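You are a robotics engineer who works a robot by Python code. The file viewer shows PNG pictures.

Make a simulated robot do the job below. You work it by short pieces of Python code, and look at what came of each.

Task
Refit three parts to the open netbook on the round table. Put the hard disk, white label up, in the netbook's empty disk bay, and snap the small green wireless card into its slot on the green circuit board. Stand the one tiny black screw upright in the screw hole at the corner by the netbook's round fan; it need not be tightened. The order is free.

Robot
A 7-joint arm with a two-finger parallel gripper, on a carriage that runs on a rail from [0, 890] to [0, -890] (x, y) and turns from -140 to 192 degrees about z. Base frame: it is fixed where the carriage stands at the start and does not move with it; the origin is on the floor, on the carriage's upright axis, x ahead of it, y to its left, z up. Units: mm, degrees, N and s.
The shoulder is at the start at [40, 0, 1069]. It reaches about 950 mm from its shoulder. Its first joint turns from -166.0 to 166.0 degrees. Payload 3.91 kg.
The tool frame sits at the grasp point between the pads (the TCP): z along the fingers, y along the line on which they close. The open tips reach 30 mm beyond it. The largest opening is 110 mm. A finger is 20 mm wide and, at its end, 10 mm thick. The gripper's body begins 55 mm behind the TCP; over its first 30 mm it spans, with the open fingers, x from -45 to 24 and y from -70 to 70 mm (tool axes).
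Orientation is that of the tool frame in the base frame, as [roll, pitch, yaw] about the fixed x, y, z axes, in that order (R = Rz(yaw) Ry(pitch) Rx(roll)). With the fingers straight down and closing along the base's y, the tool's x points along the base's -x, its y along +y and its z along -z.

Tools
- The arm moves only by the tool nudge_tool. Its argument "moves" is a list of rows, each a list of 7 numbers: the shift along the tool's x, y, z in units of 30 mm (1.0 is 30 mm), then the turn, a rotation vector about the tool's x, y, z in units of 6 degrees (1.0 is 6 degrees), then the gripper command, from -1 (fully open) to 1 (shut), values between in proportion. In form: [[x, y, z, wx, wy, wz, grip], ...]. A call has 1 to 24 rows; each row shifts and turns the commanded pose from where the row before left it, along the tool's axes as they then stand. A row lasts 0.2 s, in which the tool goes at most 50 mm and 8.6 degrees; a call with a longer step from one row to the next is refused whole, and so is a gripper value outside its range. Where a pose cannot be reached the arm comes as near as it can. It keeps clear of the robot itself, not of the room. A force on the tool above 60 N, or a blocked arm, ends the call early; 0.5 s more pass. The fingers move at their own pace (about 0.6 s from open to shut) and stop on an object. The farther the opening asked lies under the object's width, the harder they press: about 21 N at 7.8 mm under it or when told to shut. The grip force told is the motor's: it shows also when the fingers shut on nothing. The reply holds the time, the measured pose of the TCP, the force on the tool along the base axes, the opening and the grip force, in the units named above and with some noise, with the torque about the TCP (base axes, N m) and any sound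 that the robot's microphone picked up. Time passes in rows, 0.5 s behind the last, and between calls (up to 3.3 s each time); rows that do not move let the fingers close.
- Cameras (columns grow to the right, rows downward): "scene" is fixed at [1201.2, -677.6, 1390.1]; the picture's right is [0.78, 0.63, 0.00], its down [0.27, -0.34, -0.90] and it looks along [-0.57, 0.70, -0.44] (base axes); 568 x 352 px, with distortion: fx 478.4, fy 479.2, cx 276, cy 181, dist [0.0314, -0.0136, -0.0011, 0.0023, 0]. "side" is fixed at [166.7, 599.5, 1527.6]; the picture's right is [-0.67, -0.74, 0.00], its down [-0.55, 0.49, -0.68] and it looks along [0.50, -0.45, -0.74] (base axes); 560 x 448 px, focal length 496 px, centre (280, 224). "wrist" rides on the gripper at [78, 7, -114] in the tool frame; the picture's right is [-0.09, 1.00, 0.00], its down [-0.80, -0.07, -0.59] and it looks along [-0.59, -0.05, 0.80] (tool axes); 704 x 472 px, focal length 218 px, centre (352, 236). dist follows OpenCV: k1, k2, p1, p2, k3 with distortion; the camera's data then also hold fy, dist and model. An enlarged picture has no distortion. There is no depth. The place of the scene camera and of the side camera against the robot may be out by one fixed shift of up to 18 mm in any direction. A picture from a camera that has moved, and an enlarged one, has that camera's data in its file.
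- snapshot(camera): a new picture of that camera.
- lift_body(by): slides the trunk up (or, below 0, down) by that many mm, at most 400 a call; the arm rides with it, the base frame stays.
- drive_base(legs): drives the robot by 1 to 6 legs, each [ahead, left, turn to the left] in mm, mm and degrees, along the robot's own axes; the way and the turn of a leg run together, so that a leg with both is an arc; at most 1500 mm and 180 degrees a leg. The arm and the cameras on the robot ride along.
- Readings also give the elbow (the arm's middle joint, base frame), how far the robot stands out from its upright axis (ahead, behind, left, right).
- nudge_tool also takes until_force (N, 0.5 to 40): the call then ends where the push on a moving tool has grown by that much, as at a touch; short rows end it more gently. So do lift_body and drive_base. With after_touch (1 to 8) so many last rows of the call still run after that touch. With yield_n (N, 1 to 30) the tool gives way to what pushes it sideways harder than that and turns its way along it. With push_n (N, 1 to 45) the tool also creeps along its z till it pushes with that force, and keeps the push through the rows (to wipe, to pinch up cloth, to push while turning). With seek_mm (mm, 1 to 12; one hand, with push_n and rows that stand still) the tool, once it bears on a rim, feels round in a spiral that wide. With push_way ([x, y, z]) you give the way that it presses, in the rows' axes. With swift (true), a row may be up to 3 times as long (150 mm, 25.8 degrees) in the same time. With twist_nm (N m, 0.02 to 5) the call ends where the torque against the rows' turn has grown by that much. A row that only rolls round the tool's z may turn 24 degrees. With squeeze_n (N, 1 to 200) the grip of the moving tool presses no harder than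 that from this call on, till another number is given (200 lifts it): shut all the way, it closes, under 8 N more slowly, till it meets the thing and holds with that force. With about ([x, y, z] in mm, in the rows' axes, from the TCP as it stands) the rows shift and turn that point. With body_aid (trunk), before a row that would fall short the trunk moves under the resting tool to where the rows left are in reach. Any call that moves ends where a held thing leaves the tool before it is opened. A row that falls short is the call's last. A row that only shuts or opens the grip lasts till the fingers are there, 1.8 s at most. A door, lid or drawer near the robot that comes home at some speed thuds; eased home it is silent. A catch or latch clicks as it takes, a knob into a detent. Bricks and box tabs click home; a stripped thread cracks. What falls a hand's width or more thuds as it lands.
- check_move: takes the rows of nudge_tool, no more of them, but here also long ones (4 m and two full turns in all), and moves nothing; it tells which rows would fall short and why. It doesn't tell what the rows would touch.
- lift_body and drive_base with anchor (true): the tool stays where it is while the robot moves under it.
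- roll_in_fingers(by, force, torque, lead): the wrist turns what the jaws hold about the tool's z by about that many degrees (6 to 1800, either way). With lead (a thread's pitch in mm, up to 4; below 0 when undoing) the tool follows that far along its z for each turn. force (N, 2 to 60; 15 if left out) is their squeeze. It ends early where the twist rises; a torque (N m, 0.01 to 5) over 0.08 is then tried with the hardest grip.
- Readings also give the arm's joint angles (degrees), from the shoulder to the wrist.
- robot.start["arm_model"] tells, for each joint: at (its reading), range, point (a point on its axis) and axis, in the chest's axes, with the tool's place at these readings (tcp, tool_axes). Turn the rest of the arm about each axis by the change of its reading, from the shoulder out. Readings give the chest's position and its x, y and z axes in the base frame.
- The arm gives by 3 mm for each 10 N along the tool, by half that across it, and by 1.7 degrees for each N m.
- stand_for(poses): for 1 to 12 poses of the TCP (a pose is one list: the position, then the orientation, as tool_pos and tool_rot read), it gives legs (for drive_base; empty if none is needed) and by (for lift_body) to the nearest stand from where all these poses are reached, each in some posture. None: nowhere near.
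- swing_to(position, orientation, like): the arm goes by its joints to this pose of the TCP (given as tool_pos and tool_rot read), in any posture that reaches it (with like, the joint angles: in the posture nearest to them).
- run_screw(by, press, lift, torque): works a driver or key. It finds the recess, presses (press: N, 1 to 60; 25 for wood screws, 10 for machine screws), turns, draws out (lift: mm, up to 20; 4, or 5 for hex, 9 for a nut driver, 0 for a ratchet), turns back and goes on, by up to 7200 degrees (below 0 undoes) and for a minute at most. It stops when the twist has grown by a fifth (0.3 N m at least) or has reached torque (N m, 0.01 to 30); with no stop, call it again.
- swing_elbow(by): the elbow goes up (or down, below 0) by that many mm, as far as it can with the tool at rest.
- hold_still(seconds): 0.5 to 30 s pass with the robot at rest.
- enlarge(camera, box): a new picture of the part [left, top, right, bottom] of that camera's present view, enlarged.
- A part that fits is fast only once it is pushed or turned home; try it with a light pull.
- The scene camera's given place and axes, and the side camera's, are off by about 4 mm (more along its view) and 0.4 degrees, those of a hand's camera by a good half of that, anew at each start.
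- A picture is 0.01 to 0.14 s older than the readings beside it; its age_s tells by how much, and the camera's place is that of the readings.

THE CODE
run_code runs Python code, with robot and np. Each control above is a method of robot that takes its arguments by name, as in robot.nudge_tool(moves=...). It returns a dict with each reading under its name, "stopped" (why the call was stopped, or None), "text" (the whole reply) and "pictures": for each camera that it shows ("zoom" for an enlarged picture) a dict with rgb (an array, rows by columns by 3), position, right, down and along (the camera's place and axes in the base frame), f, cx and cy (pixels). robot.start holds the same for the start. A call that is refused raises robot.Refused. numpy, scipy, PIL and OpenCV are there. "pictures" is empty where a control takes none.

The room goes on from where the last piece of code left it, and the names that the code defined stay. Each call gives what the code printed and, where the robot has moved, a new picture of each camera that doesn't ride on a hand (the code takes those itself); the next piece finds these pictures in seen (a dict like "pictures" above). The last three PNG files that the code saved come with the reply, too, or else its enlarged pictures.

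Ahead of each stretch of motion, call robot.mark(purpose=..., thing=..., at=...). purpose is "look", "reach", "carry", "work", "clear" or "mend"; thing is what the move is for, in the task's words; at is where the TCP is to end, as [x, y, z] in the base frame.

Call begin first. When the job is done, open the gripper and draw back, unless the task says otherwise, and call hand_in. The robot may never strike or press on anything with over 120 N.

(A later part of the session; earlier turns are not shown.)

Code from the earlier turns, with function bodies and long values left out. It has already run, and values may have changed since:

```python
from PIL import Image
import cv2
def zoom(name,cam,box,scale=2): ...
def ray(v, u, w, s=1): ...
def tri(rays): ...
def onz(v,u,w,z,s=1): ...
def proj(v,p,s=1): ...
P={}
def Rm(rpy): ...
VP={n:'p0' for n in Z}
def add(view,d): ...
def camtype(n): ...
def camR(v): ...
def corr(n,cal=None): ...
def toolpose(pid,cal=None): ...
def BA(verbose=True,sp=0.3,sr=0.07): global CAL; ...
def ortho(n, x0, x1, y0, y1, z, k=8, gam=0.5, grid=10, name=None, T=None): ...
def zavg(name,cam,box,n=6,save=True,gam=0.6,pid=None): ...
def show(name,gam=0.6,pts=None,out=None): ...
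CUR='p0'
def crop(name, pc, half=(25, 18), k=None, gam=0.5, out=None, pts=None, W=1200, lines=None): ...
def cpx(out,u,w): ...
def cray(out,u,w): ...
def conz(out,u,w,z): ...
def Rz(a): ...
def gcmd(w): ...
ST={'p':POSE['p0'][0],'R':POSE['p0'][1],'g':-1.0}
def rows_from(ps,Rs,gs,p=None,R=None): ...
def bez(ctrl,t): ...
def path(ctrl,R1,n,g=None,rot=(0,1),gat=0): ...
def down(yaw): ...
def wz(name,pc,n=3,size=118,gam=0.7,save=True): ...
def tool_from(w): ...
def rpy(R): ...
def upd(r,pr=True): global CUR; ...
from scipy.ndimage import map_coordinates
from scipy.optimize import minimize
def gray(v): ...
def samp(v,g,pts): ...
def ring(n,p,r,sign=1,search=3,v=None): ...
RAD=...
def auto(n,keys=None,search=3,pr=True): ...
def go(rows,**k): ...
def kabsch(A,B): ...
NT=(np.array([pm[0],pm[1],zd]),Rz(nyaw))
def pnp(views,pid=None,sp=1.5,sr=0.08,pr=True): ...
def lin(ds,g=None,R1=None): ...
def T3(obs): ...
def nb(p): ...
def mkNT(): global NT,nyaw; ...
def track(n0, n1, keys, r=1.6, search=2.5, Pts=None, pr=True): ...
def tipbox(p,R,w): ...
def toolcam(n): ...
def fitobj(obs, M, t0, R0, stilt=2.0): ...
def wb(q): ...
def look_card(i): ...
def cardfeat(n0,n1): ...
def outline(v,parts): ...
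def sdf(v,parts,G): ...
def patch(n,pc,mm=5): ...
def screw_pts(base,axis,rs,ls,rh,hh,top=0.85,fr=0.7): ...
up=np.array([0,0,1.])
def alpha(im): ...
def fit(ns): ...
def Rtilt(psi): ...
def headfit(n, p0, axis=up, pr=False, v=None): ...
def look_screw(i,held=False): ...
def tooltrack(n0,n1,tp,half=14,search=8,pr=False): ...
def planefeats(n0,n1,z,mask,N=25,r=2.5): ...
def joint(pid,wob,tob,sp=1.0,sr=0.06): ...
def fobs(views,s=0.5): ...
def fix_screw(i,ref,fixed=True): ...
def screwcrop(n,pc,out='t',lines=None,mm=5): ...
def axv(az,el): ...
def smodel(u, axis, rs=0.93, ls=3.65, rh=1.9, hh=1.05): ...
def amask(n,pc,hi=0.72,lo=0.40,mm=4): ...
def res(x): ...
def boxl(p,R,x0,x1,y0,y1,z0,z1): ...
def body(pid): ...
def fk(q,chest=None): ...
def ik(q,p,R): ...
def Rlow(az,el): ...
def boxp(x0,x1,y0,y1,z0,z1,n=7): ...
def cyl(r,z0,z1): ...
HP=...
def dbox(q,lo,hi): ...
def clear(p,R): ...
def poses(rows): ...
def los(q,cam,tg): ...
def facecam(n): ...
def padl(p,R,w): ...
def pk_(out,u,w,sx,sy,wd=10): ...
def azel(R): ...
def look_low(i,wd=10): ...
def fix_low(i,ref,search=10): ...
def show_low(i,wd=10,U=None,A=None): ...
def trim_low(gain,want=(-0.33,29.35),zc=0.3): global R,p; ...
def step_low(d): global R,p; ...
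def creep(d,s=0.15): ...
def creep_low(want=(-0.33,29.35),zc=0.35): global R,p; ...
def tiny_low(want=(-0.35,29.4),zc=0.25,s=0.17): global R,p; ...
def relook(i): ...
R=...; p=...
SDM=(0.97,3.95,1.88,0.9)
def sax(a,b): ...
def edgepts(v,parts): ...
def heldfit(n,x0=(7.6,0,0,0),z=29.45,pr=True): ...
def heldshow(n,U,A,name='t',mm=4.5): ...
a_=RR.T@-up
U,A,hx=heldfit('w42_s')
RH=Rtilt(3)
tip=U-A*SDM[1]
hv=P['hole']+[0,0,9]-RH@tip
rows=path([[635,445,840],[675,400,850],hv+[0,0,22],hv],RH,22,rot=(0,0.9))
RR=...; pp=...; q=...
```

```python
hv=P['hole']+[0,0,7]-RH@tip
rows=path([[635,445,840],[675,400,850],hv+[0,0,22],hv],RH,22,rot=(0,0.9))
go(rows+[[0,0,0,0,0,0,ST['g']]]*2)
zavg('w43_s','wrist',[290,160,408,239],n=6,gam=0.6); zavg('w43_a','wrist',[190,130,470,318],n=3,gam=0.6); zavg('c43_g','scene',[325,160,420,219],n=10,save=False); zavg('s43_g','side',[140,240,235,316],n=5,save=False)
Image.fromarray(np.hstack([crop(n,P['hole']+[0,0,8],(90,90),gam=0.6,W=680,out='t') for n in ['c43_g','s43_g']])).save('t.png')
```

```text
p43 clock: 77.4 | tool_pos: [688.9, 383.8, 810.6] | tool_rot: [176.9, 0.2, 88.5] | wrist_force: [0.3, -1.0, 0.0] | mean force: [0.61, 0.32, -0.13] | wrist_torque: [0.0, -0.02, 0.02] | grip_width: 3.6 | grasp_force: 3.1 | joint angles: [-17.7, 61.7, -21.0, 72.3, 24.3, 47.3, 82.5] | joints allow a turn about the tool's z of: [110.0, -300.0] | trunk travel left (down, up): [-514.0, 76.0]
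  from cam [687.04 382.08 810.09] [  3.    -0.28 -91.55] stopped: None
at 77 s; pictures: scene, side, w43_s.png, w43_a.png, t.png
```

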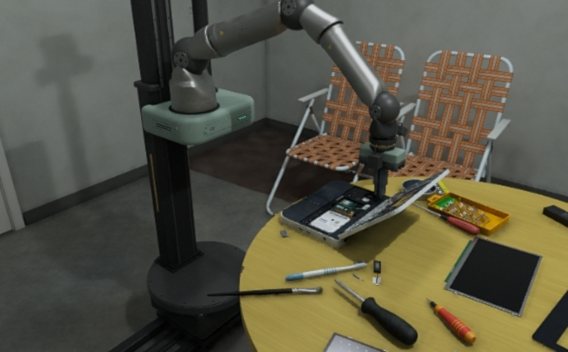

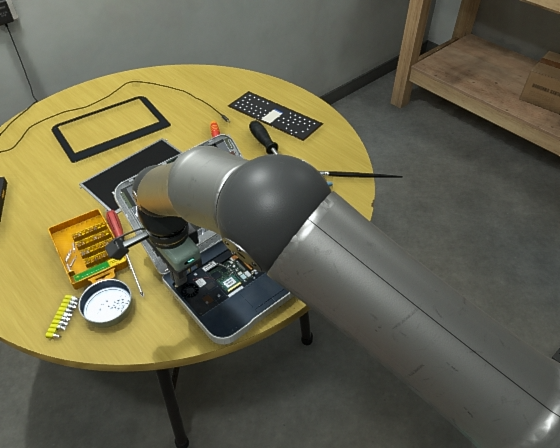

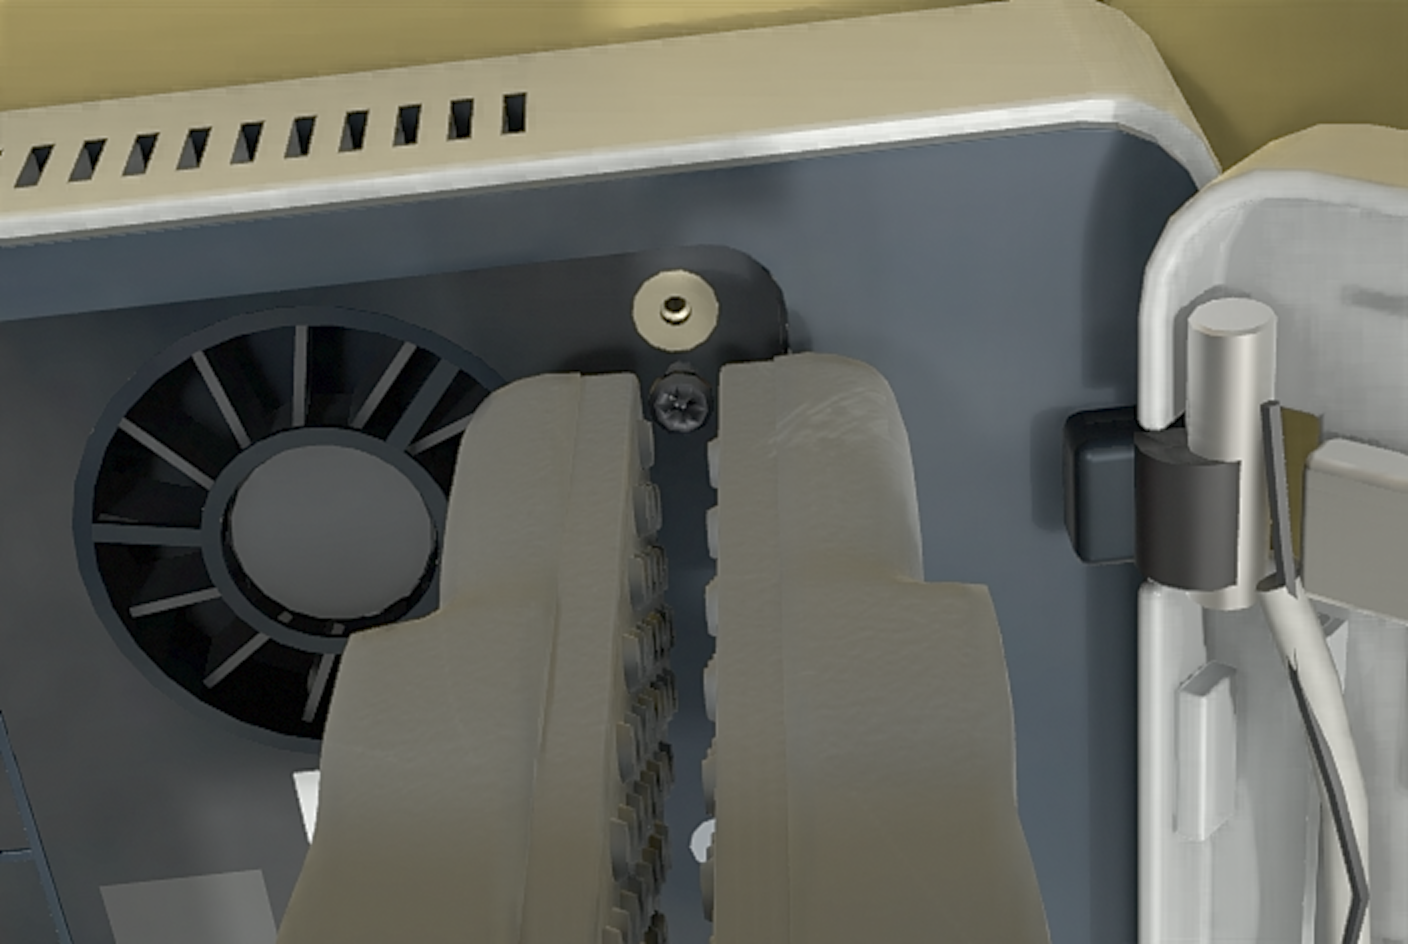

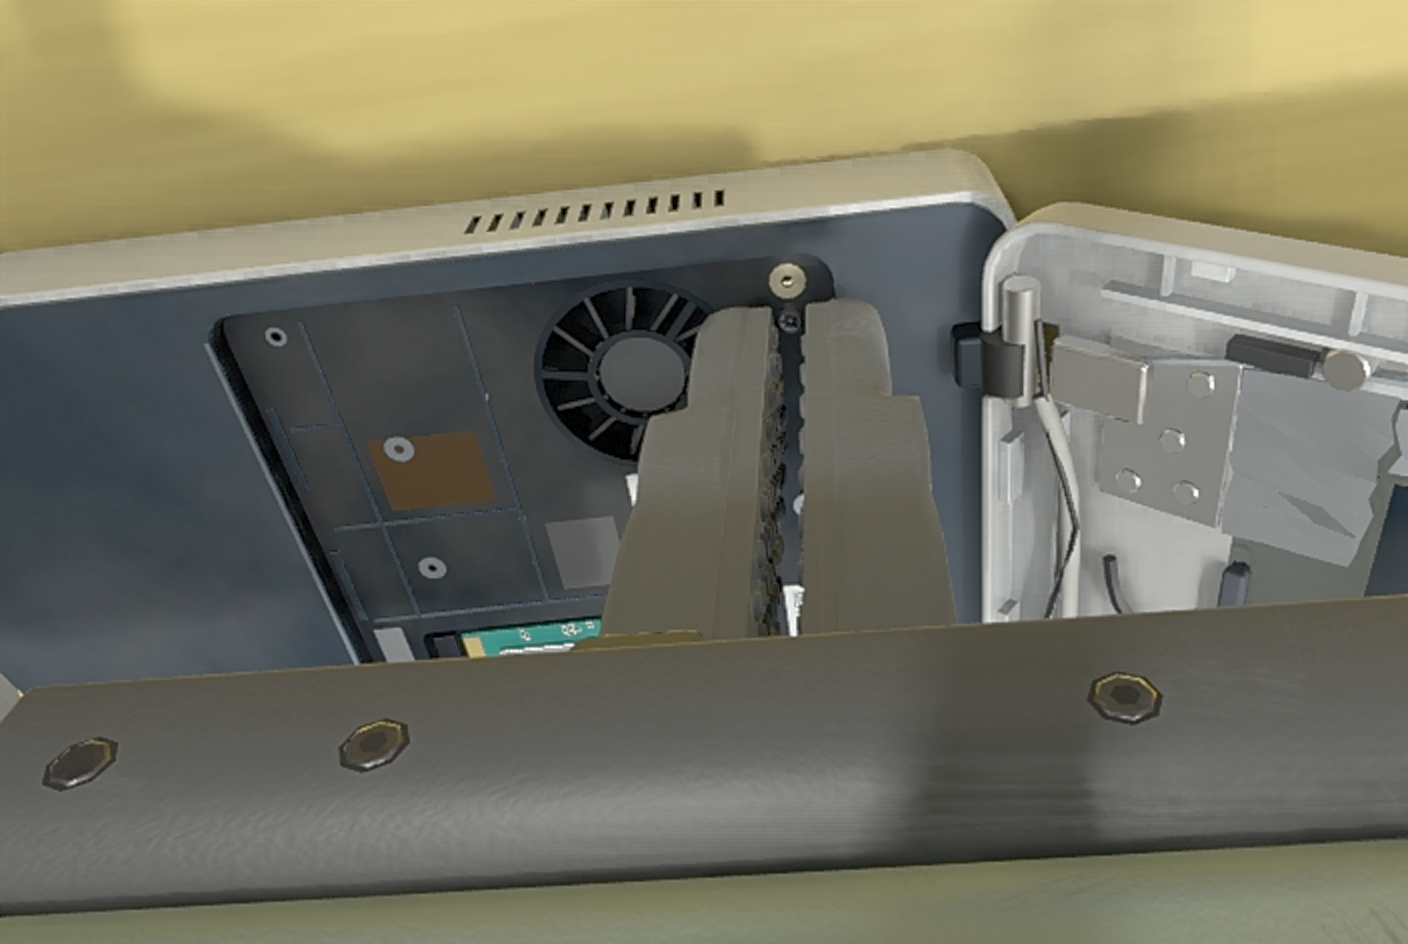

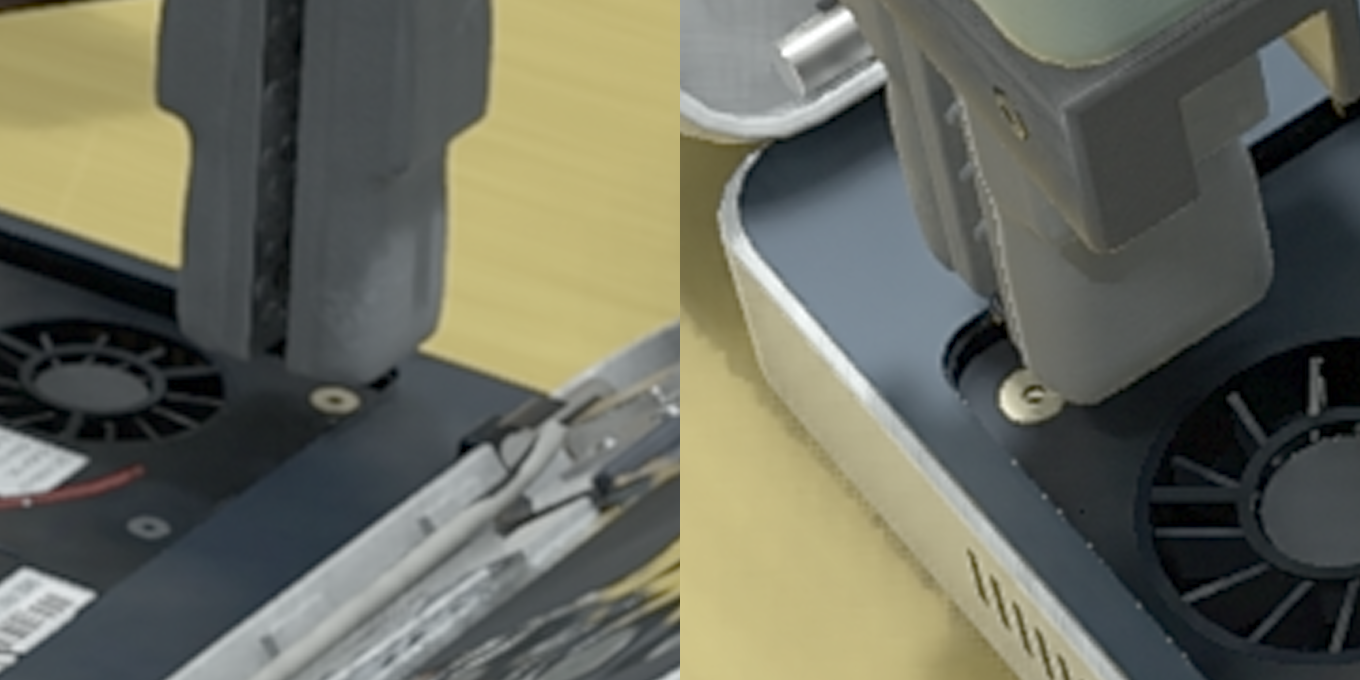

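```python
import inspect
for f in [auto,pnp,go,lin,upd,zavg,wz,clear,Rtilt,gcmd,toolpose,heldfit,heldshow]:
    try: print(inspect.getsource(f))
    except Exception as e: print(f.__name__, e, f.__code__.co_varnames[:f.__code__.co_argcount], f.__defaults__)
print(auto('w43_a',['hole','b2','b3','b4'])); print(auto('w43_s',['hole']))
p,R=pnp(['w43_a','w43_s'])
print(p,R,p+R@tip,P['hole'])
```

```text
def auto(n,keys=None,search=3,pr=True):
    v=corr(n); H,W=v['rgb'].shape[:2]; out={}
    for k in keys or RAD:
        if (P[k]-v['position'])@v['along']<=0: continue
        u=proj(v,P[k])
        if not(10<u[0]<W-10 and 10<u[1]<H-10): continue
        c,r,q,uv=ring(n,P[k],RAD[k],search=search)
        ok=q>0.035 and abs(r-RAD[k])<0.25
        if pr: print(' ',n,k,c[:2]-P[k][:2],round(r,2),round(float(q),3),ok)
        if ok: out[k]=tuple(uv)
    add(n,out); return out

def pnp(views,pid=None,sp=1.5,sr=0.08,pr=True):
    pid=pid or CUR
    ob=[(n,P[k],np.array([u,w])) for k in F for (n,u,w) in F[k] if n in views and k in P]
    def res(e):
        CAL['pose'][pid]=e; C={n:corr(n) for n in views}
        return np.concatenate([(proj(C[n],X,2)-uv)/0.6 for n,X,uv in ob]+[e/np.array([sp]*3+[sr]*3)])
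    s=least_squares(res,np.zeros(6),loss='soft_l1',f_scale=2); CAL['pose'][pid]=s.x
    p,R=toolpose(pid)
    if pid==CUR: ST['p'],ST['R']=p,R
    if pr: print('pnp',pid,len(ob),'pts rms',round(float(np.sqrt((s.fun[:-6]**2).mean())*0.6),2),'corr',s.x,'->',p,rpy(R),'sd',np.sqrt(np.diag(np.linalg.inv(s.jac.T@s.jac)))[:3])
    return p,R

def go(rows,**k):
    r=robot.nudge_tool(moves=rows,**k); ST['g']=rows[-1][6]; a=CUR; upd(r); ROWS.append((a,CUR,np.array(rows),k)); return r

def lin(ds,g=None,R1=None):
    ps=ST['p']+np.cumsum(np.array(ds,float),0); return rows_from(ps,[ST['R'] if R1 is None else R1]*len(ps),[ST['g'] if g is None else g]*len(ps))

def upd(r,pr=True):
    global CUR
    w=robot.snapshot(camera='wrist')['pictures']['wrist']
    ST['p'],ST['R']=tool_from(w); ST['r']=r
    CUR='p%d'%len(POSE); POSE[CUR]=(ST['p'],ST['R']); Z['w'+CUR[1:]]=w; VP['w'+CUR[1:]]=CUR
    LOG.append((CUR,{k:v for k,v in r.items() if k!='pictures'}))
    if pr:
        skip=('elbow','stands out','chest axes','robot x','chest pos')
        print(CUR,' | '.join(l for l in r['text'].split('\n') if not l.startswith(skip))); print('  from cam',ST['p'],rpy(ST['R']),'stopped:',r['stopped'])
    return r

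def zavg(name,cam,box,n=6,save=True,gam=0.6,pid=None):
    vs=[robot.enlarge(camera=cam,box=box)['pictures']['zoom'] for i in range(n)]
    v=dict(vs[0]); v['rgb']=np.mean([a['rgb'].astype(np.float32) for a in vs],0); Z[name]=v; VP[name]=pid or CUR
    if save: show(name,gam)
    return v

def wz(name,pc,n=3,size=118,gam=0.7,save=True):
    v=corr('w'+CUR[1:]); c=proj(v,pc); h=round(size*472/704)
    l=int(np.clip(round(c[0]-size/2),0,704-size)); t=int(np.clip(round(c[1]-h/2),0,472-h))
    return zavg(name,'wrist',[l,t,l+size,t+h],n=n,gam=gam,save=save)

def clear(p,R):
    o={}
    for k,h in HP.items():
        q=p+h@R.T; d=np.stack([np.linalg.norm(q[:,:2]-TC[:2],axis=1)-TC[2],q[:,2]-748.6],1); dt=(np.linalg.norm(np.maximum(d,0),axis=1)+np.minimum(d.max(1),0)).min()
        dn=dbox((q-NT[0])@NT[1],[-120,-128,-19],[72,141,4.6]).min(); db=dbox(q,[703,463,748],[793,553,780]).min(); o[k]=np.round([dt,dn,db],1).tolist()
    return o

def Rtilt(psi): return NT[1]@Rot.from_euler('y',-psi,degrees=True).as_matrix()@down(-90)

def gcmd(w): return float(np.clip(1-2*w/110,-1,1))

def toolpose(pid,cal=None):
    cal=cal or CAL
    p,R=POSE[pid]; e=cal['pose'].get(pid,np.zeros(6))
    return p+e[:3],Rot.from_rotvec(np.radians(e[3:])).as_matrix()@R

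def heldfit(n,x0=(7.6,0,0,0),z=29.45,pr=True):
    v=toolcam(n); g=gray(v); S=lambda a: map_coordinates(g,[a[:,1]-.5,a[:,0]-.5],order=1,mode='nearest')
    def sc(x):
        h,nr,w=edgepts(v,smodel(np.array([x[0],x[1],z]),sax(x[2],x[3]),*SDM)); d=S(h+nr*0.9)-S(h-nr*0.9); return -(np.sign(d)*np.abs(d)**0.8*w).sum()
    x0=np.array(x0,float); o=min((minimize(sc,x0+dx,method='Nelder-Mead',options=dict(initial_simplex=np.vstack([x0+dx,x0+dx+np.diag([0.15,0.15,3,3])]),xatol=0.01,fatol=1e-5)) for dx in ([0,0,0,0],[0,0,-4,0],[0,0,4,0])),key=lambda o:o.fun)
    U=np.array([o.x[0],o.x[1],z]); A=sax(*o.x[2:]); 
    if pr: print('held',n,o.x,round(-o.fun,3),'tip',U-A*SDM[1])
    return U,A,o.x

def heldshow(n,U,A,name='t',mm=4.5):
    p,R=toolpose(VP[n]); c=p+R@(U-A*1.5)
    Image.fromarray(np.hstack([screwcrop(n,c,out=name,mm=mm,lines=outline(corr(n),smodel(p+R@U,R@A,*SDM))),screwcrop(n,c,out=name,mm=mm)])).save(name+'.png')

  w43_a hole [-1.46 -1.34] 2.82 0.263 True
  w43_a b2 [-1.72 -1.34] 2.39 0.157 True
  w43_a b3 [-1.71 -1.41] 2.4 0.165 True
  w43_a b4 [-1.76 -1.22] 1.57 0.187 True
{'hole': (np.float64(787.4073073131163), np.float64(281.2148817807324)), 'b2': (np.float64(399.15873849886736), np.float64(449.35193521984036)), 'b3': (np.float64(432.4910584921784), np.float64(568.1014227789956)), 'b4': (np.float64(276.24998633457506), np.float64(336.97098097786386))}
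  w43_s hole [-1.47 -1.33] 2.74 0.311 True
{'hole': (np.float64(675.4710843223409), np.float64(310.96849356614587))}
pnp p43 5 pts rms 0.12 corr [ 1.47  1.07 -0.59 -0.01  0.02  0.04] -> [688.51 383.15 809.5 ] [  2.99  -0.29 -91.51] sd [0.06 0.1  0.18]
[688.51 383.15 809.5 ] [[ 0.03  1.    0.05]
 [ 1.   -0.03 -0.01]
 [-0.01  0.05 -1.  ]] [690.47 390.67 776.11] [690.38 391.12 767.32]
at 77 s; pictures: none, as the robot has not moved
```

```python
show('w43_s',0.7); show('w43_a',0.7); show('c43_g',0.7)
print(NT, HP.keys(), SDM)
print({k:np.round(v,2) for k,v in P.items()})
print(RAD)
```

```text
(array([654.25, 262.86, 767.28]), array([[ 1.  ,  0.03,  0.  ],
       [-0.03,  1.  , -0.  ],
       [-0.  ,  0.  ,  1.  ]])) dict_keys(['fing', 'body', 'cam', 'wrist']) (0.97, 3.95, 1.88, 0.9)
{'hole': array([690.38, 391.12, 767.32]), 'b1': array([688.39, 349.1 , 767.37]), 'b2': array([622.92, 370.64, 767.42]), 'b3': array([620.32, 345.69, 767.43]), 'b4': array([611.45, 392.88, 767.45]), 'postF': array([621.9 , 263.72, 761.79]), 'postB': array([686.6 , 262.01, 761.94]), 'b5': array([613.84, 261.86, 767.44]), 'b6': array([607.58, 271.99, 767.45]), 'b7': array([608.45, 223.97, 767.44]), 'b8': array([611.99, 202.93, 767.45]), 'b9': array([612.38, 175.93, 767.43]), 'b10': array([612.01, 159.94, 767.43]), 'b11': array([602.99, 159.16, 767.44]), 'b12': array([602.63, 187.14, 767.46]), 'b13': array([683.69, 147.27, 767.39]), 'foil1': array([667.4 , 180.66, 756.94]), 'foil2': array([623.49, 181.56, 756.92]), 'foil3': array([625.09, 255.38, 756.97]), 'foil4': array([669.13, 254.53, 756.98]), 'st1': array([642.28, 322.16, 761.71]), 'st2': array([641.71, 298.14, 761.82]), 'screwhead': array([635.61, 444.64, 753.01]), 'screwtip': array([635.67, 445.03, 748.65]), 'card1': array([657.4 , 525.04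, 749.34]), 'card2': array([657.41, 555.04, 749.53]), 'card3': array([684.01, 525.01, 749.67]), 'card4': array([684.01, 555.04, 749.73]), 'dA': array([698.14,   3.23, 758.29]), 'dB': array([606.7 ,  -7.16, 758.27]), 'dC': array([599.74,  54.46, 758.26]), 'dD': array([691.01,  64.76, 758.26]), 'ddot': array([655.2 ,  28.87, 758.33]), 'e1': array([709.41,   3.01, 755.16]), 'e2': array([701.89,  67.7 , 755.16]), 'dE': array([649.57,  -3.78, 758.29]), 'hA': array([684.39, 249.94, 789.45]), 'hC': array([620.37, 159.36, 789.43]), 'hD': array([622.42, 251.47, 789.36]), 'hdot': array([653.15, 210.95, 789.58]), 'lg1': array([621.3 , 326.69, 761.42]), 'lg2': array([620.67, 294.66, 761.6 ]), 'bk1': array([617.28, 326.71, 764.51]), 'sh1': array([663.74, 531.2 , 751.17]), 'sh2': array([663.82, 550.81, 751.23]), 'sh3': array([679.48, 531.12, 751.26]), 'sh4': array([679.49, 550.79, 751.28]), 'hm': array([635.62, 445.11, 752.9 ]), 'drv': array([722.28, 446.41, 750.73])}
{'hole': 2.9, 'b7': 2.9, 'b1': 2.5, 'b2': 2.5, 'b3': 2.5, 'b5': 2.5, 'b8': 2.5, 'b9': 2.5, 'b10': 2.5, 'b13': 2.5, 'b4': 1.7, 'b6': 1.7, 'b11': 1.7, 'b12': 1.7, 'postF': 3.0, 'postB': 3.0}
at 77 s; pictures: w43_s.png, w43_a.png, c43_g.png
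```

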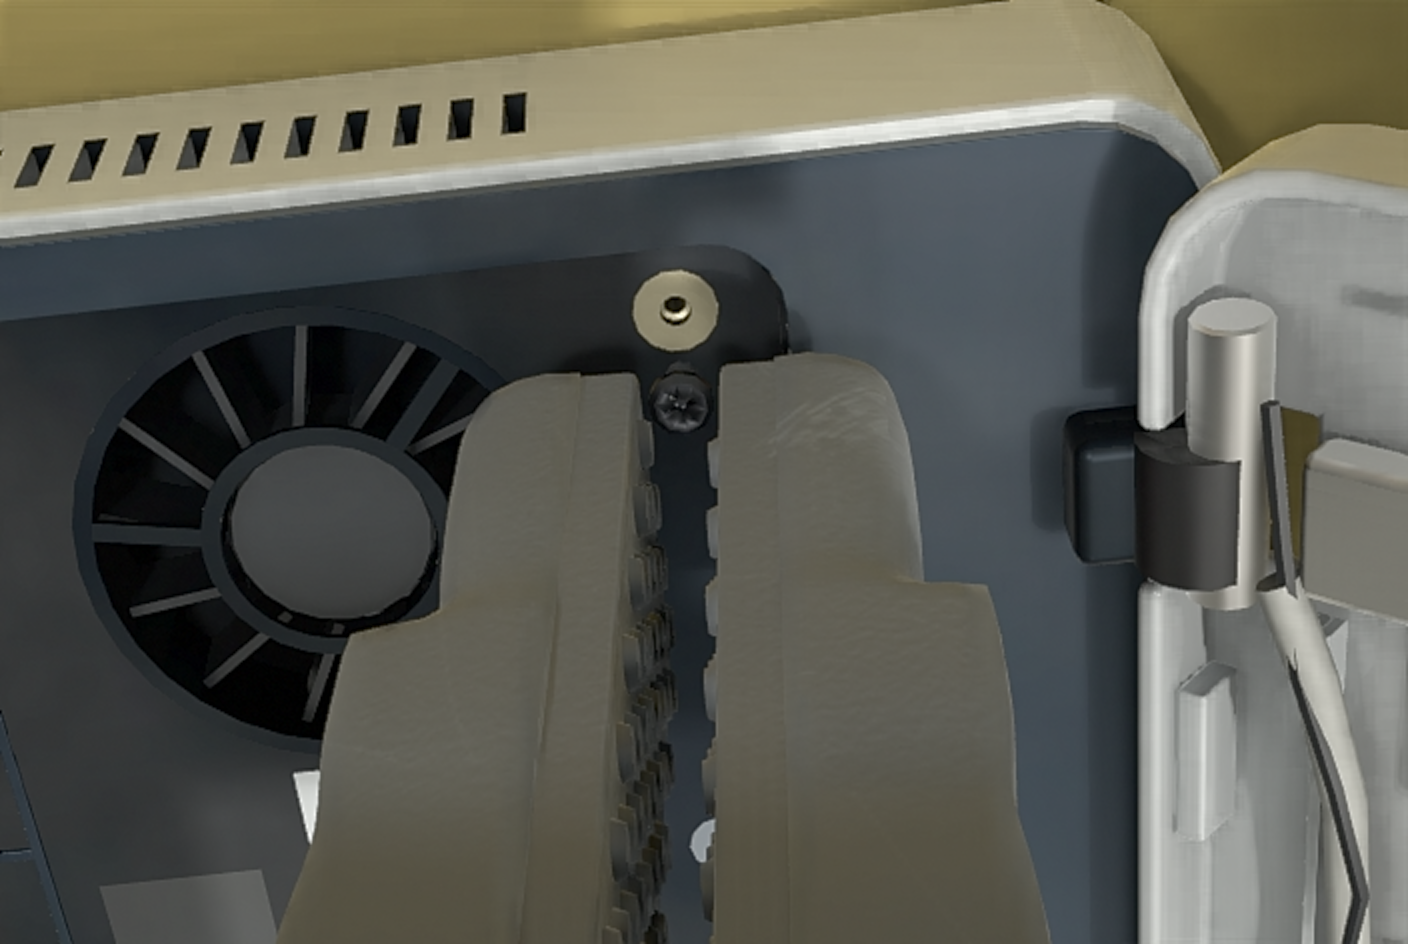

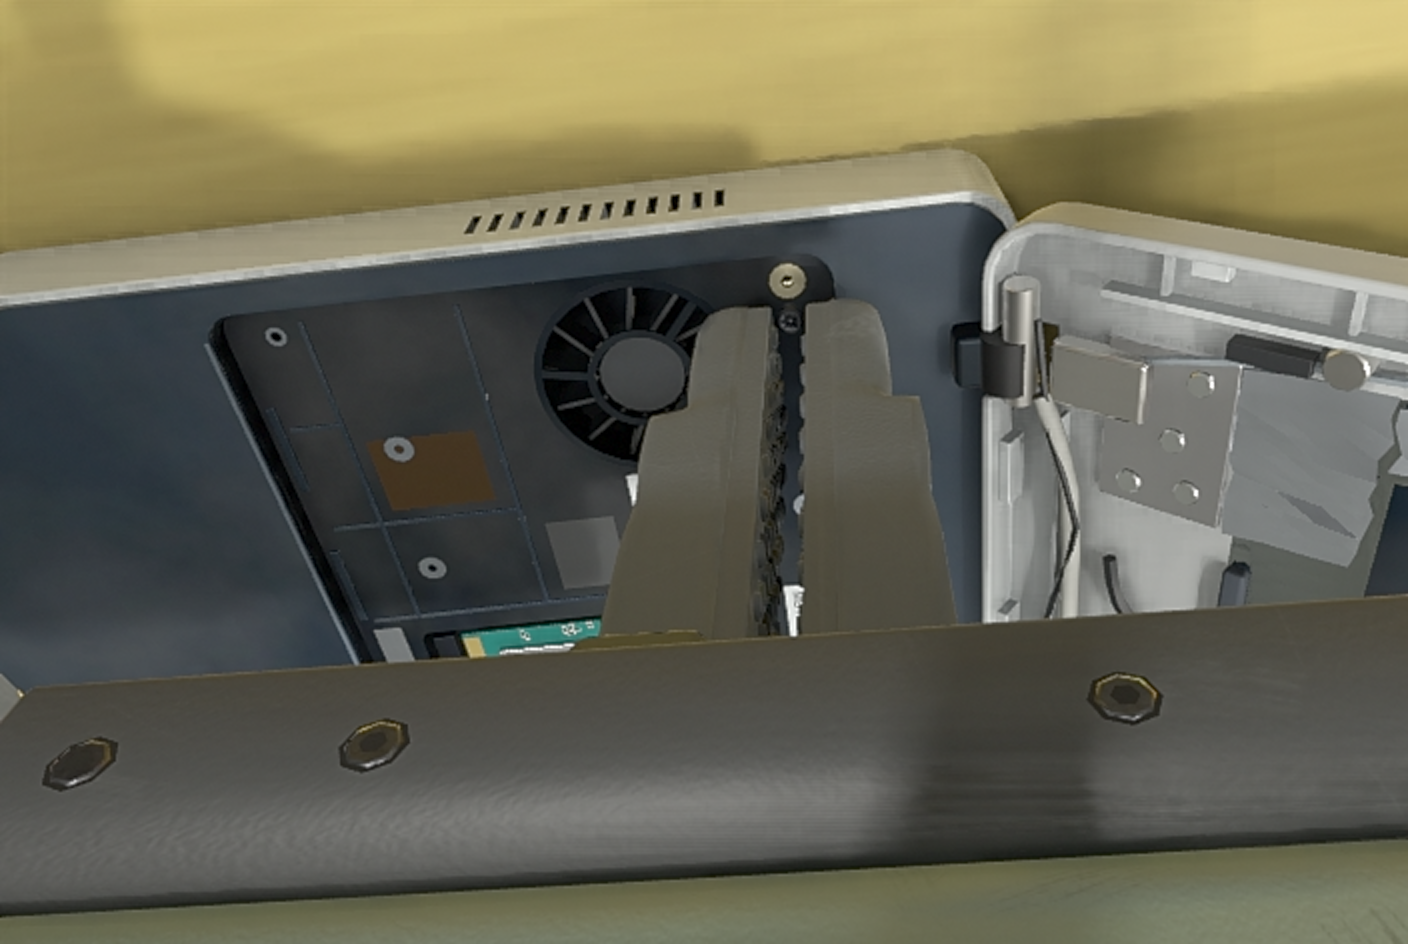

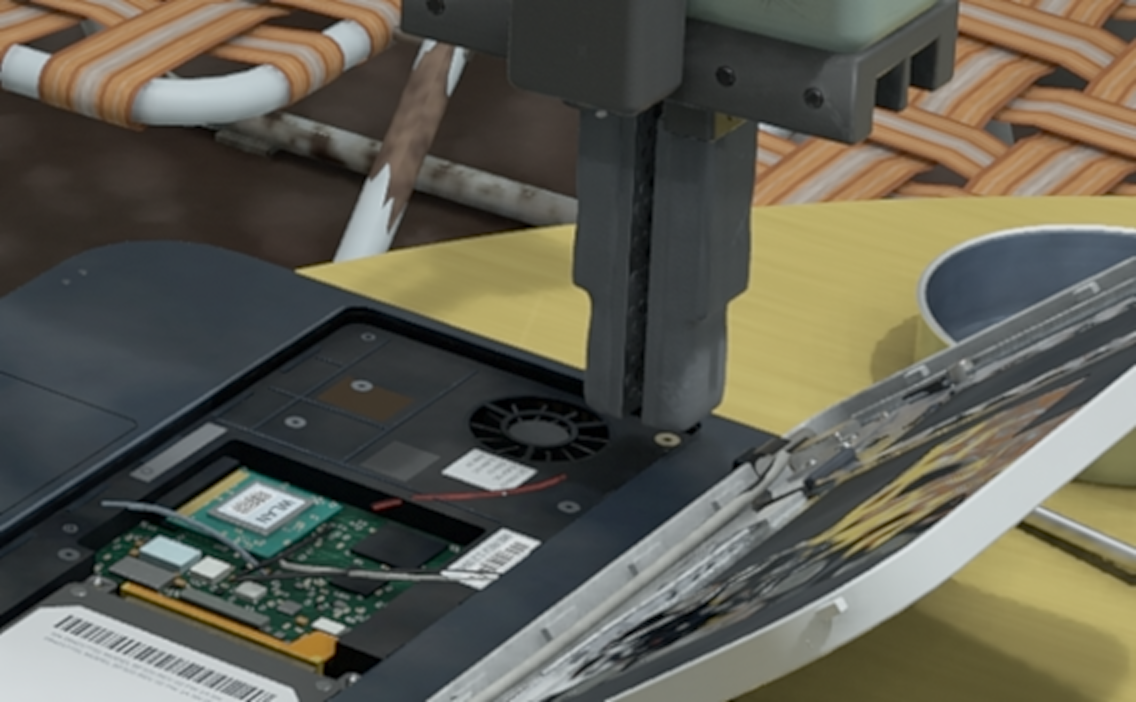

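```python
d=P['hole']+np.array([0,0,1.6])-(p+R@tip); print(d)
robot.mark(purpose='carry',thing='tiny black screw',at=(p+d).round(1).tolist())
r=go(lin([d*0.35,d*0.3,d*0.2,d*0.1,d*0.05,d*0,d*0]))
def views():
    k=CUR[1:]
    zavg('w%s_s'%k,'wrist',[290,160,408,239],n=6,save=False); zavg('w%s_a'%k,'wrist',[190,130,470,318],n=4,save=False)
    zavg('w%s_b'%k,'wrist',[215,180,333,259],n=4,save=False)
    return k
k=views()
auto('w%s_a'%k,['b2','b3','b4']); auto('w%s_b'%k,['b2','b3','b4']); auto('w%s_s'%k,['hole'])
p,R=pnp(['w%s_a'%k,'w%s_s'%k,'w%s_b'%k]); print(p+R@tip-P['hole'])
show('w%s_b'%k,0.7); show('w%s_s'%k,0.7)
```

```text
[-0.09  0.45 -7.19]
p44 clock: 78.9 | tool_pos: [687.8, 383.3, 803.3] | tool_rot: [176.9, 0.2, 88.5] | wrist_force: [0.2, -0.3, -0.5] | mean force: [0.07, -0.37, 0.4] | wrist_torque: [-0.01, -0.01, 0.03] | grip_width: 3.6 | grasp_force: 2.8 | joint angles: [-17.5, 62.4, -20.8, 72.2, 24.5, 46.7, 82.4] | joints allow a turn about the tool's z of: [110.0, -300.0] | trunk travel left (down, up): [-514.0, 76.0]
  from cam [687.28 382.45 801.45] [  2.83  -0.26 -91.63] stopped: None
  w44_a b2 [-0.8   0.08] 2.35 0.158 True
  w44_a b3 [-0.8  0.2] 2.4 0.153 True
  w44_a b4 [-0.77  0.06] 1.55 0.173 True
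  w44_b b2 [-0.86  0.08] 2.34 0.278 True
  w44_b b3 [-0.84  0.16] 2.34 0.309 True
  w44_b b4 [-0.82  0.04] 1.57 0.269 True
  w44_s hole [-0.93  0.03] 2.69 0.012 False
pnp p44 6 pts rms 0.15 corr [ 1.02  0.13  0.36 -0.01  0.    0.  ] -> [688.3  382.58 801.82] [  2.83  -0.26 -91.62] sd [0.11 0.11 0.21]
[-0.19 -1.01  1.1 ]
at 79 s; pictures: scene, side, w44_b.png, w44_s.png
```

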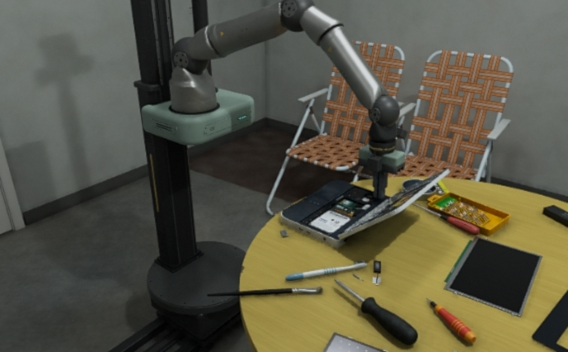

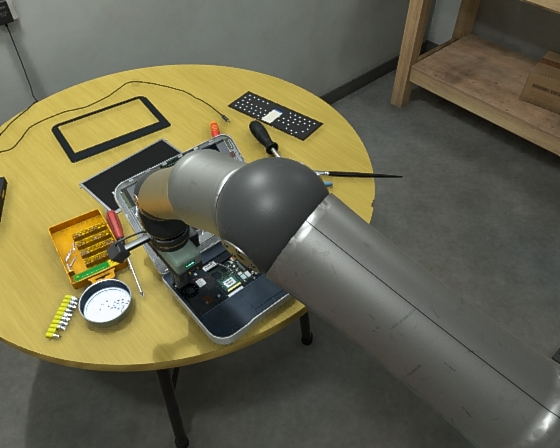

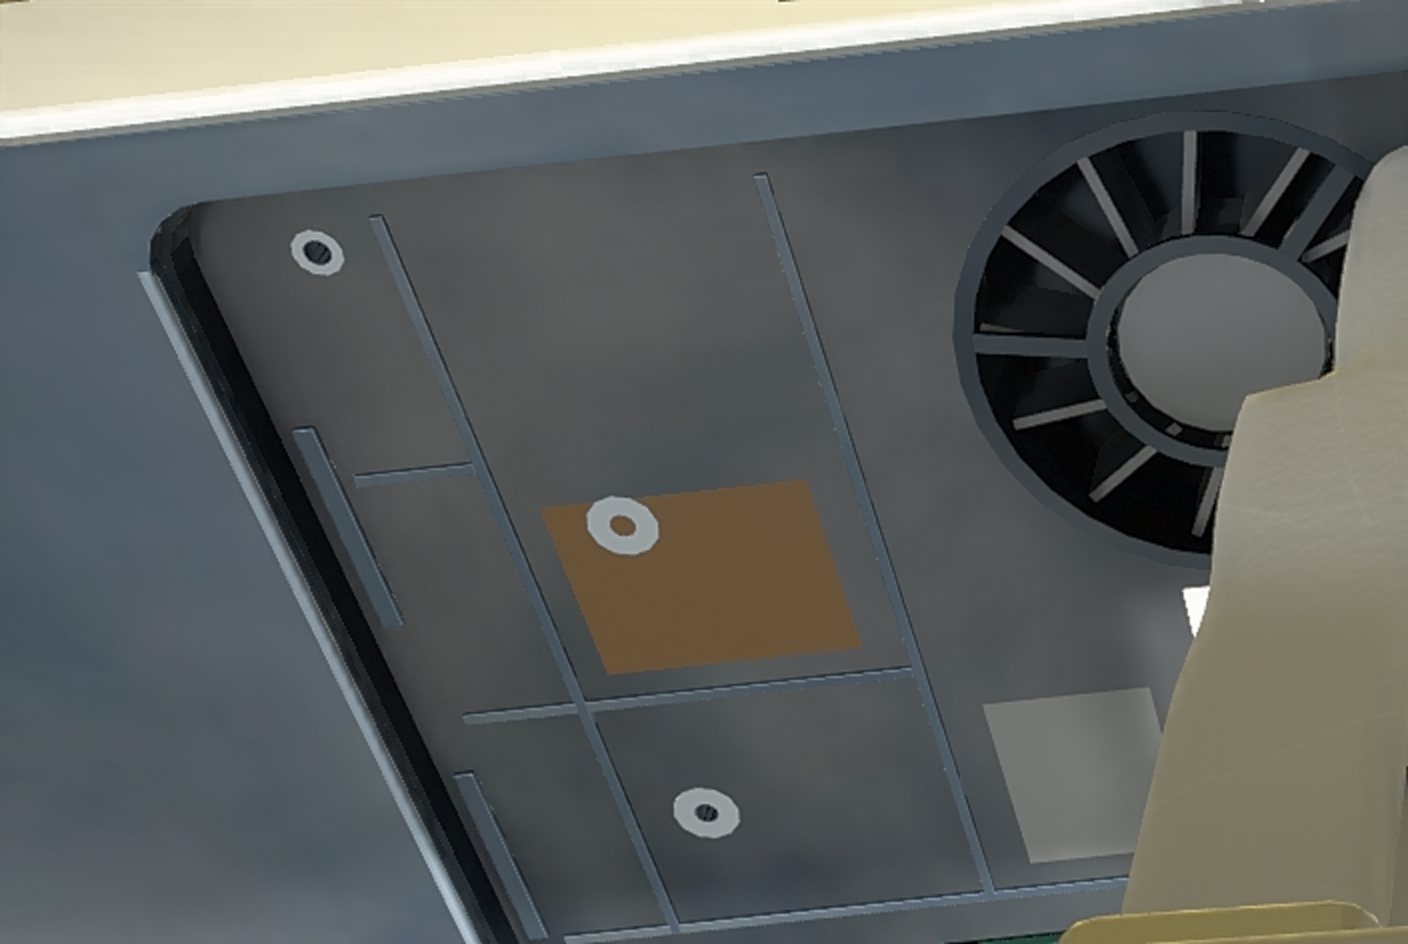

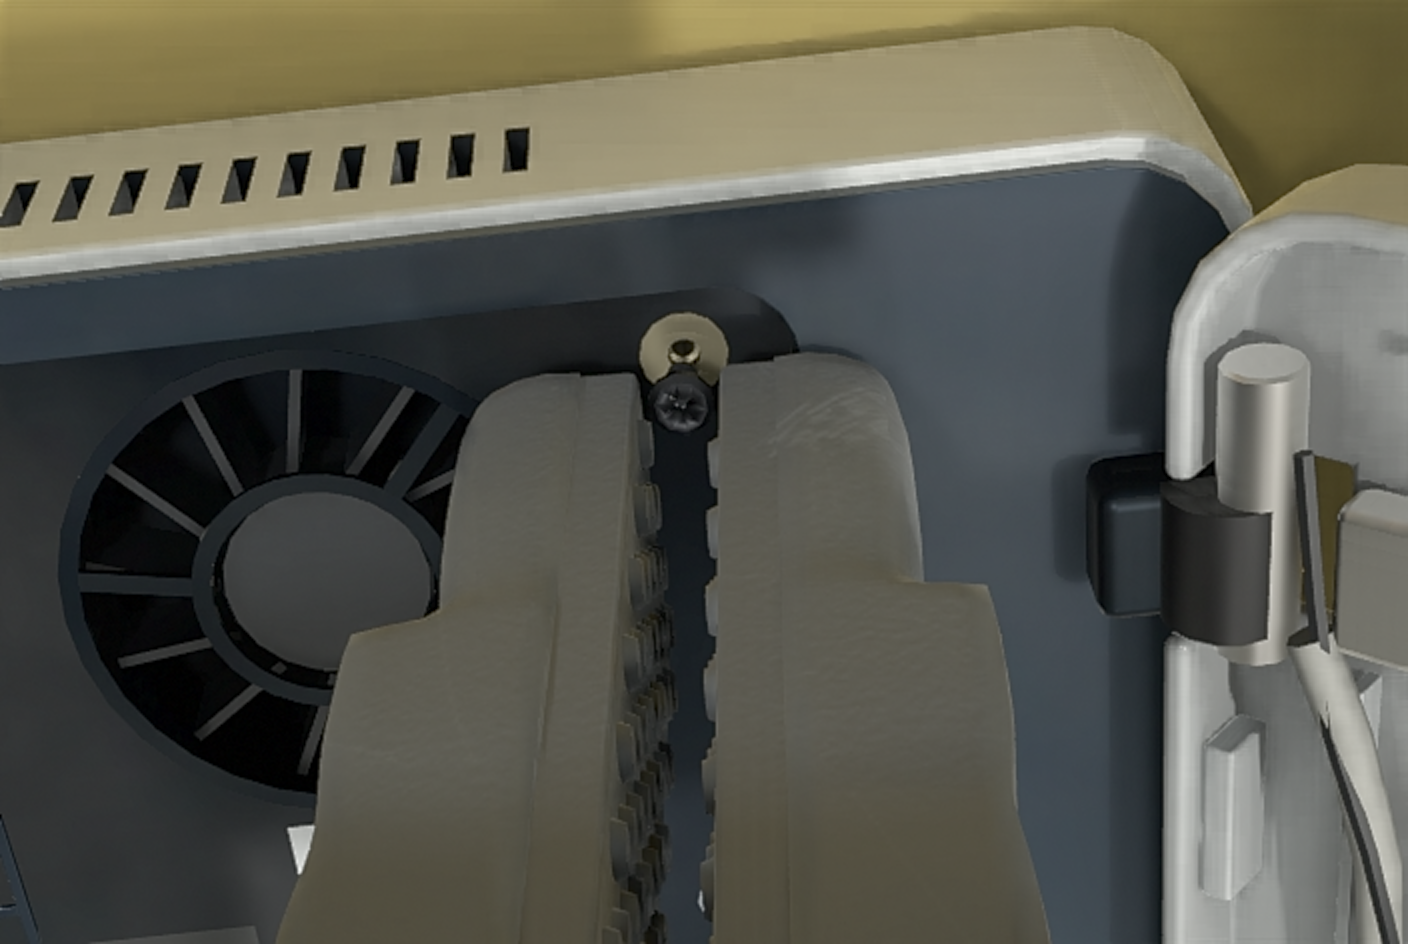

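```python
def arcfit(n,a0=5,a1=175,pr=True):
    v=corr(n); g=gray(v); th=np.radians(np.linspace(a0,a1,60)); e=np.stack([np.cos(th),np.sin(th),0*th],1)
    def PJ(X): 
        q=X-v['position']; z=q@v['along']; return np.stack([v['cx']+v['f']*(q@v['right'])/z,v['cy']+v['f']*(q@v['down'])/z],1)
    S=lambda a: map_coordinates(g,[a[:,1]-.5,a[:,0]-.5],order=1,mode='nearest')
    def sc(x):
        c=P['hole']+[x[0],x[1],0]; return -(S(PJ(c+e*(x[2]-0.12)))-S(PJ(c+e*(x[2]+0.12)))).mean()
    best=min(((sc([a,b,2.75]),a,b) for a in np.arange(-1.5,1.51,0.1) for b in np.arange(-1.5,1.51,0.1)))
    x0=np.array([best[1],best[2],2.75]); o=minimize(lambda x: sc([x[0],x[1],2.75]),x0[:2],method='Nelder-Mead',options=dict(initial_simplex=np.vstack([x0[:2],x0[:2]+np.eye(2)*0.08]),xatol=0.003,fatol=1e-6))
    c=P['hole']+[o.x[0],o.x[1],0]; uv=proj(v,c,2)
    if pr: print('arc',n,o.x,round(-o.fun,3),uv, PJ(c[None])*2)
    return uv
arcfit('w43_s'); arcfit('w43_s',0,360)
uv=arcfit('w44_s'); add('w44_s',{'hole':tuple(uv)})
p,R=pnp(['w44_a','w44_s','w44_b']); print(p+R@tip-P['hole'])
U2,A2,x2=heldfit('w44_s',(7.93,0.04,-3,0))
heldshow('w44_s',U,A,'t',mm=5); heldshow('w44_s',U2,A2,'t2',mm=5)
Image.fromarray(screwcrop('w43_s',P['hole'],out='t3',mm=4)).save('t3.png')
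```

```text
arc w43_s [ 0.01 -0.03] 0.323 [675.66 311.29] [[675.66 311.29]]
arc w43_s [ 0.01 -0.02] 0.328 [675.68 311.21] [[675.68 311.21]]
arc w44_s [ 0.04 -0.13] 0.306 [683.98 354.7 ] [[683.98 354.7 ]]
pnp p44 7 pts rms 0.19 corr [ 1.01  0.21  0.26 -0.04  0.04  0.06] -> [688.29 382.66 801.71] [  2.78  -0.3  -91.57] sd [0.05 0.08 0.13]
[-0.23 -0.95  0.99]
held w44_s [ 7.87  0.05 -0.33 -0.26] 0.095 tip [ 7.85  0.03 33.4 ]
at 79 s; pictures: t.png, t2.png, t3.png
```

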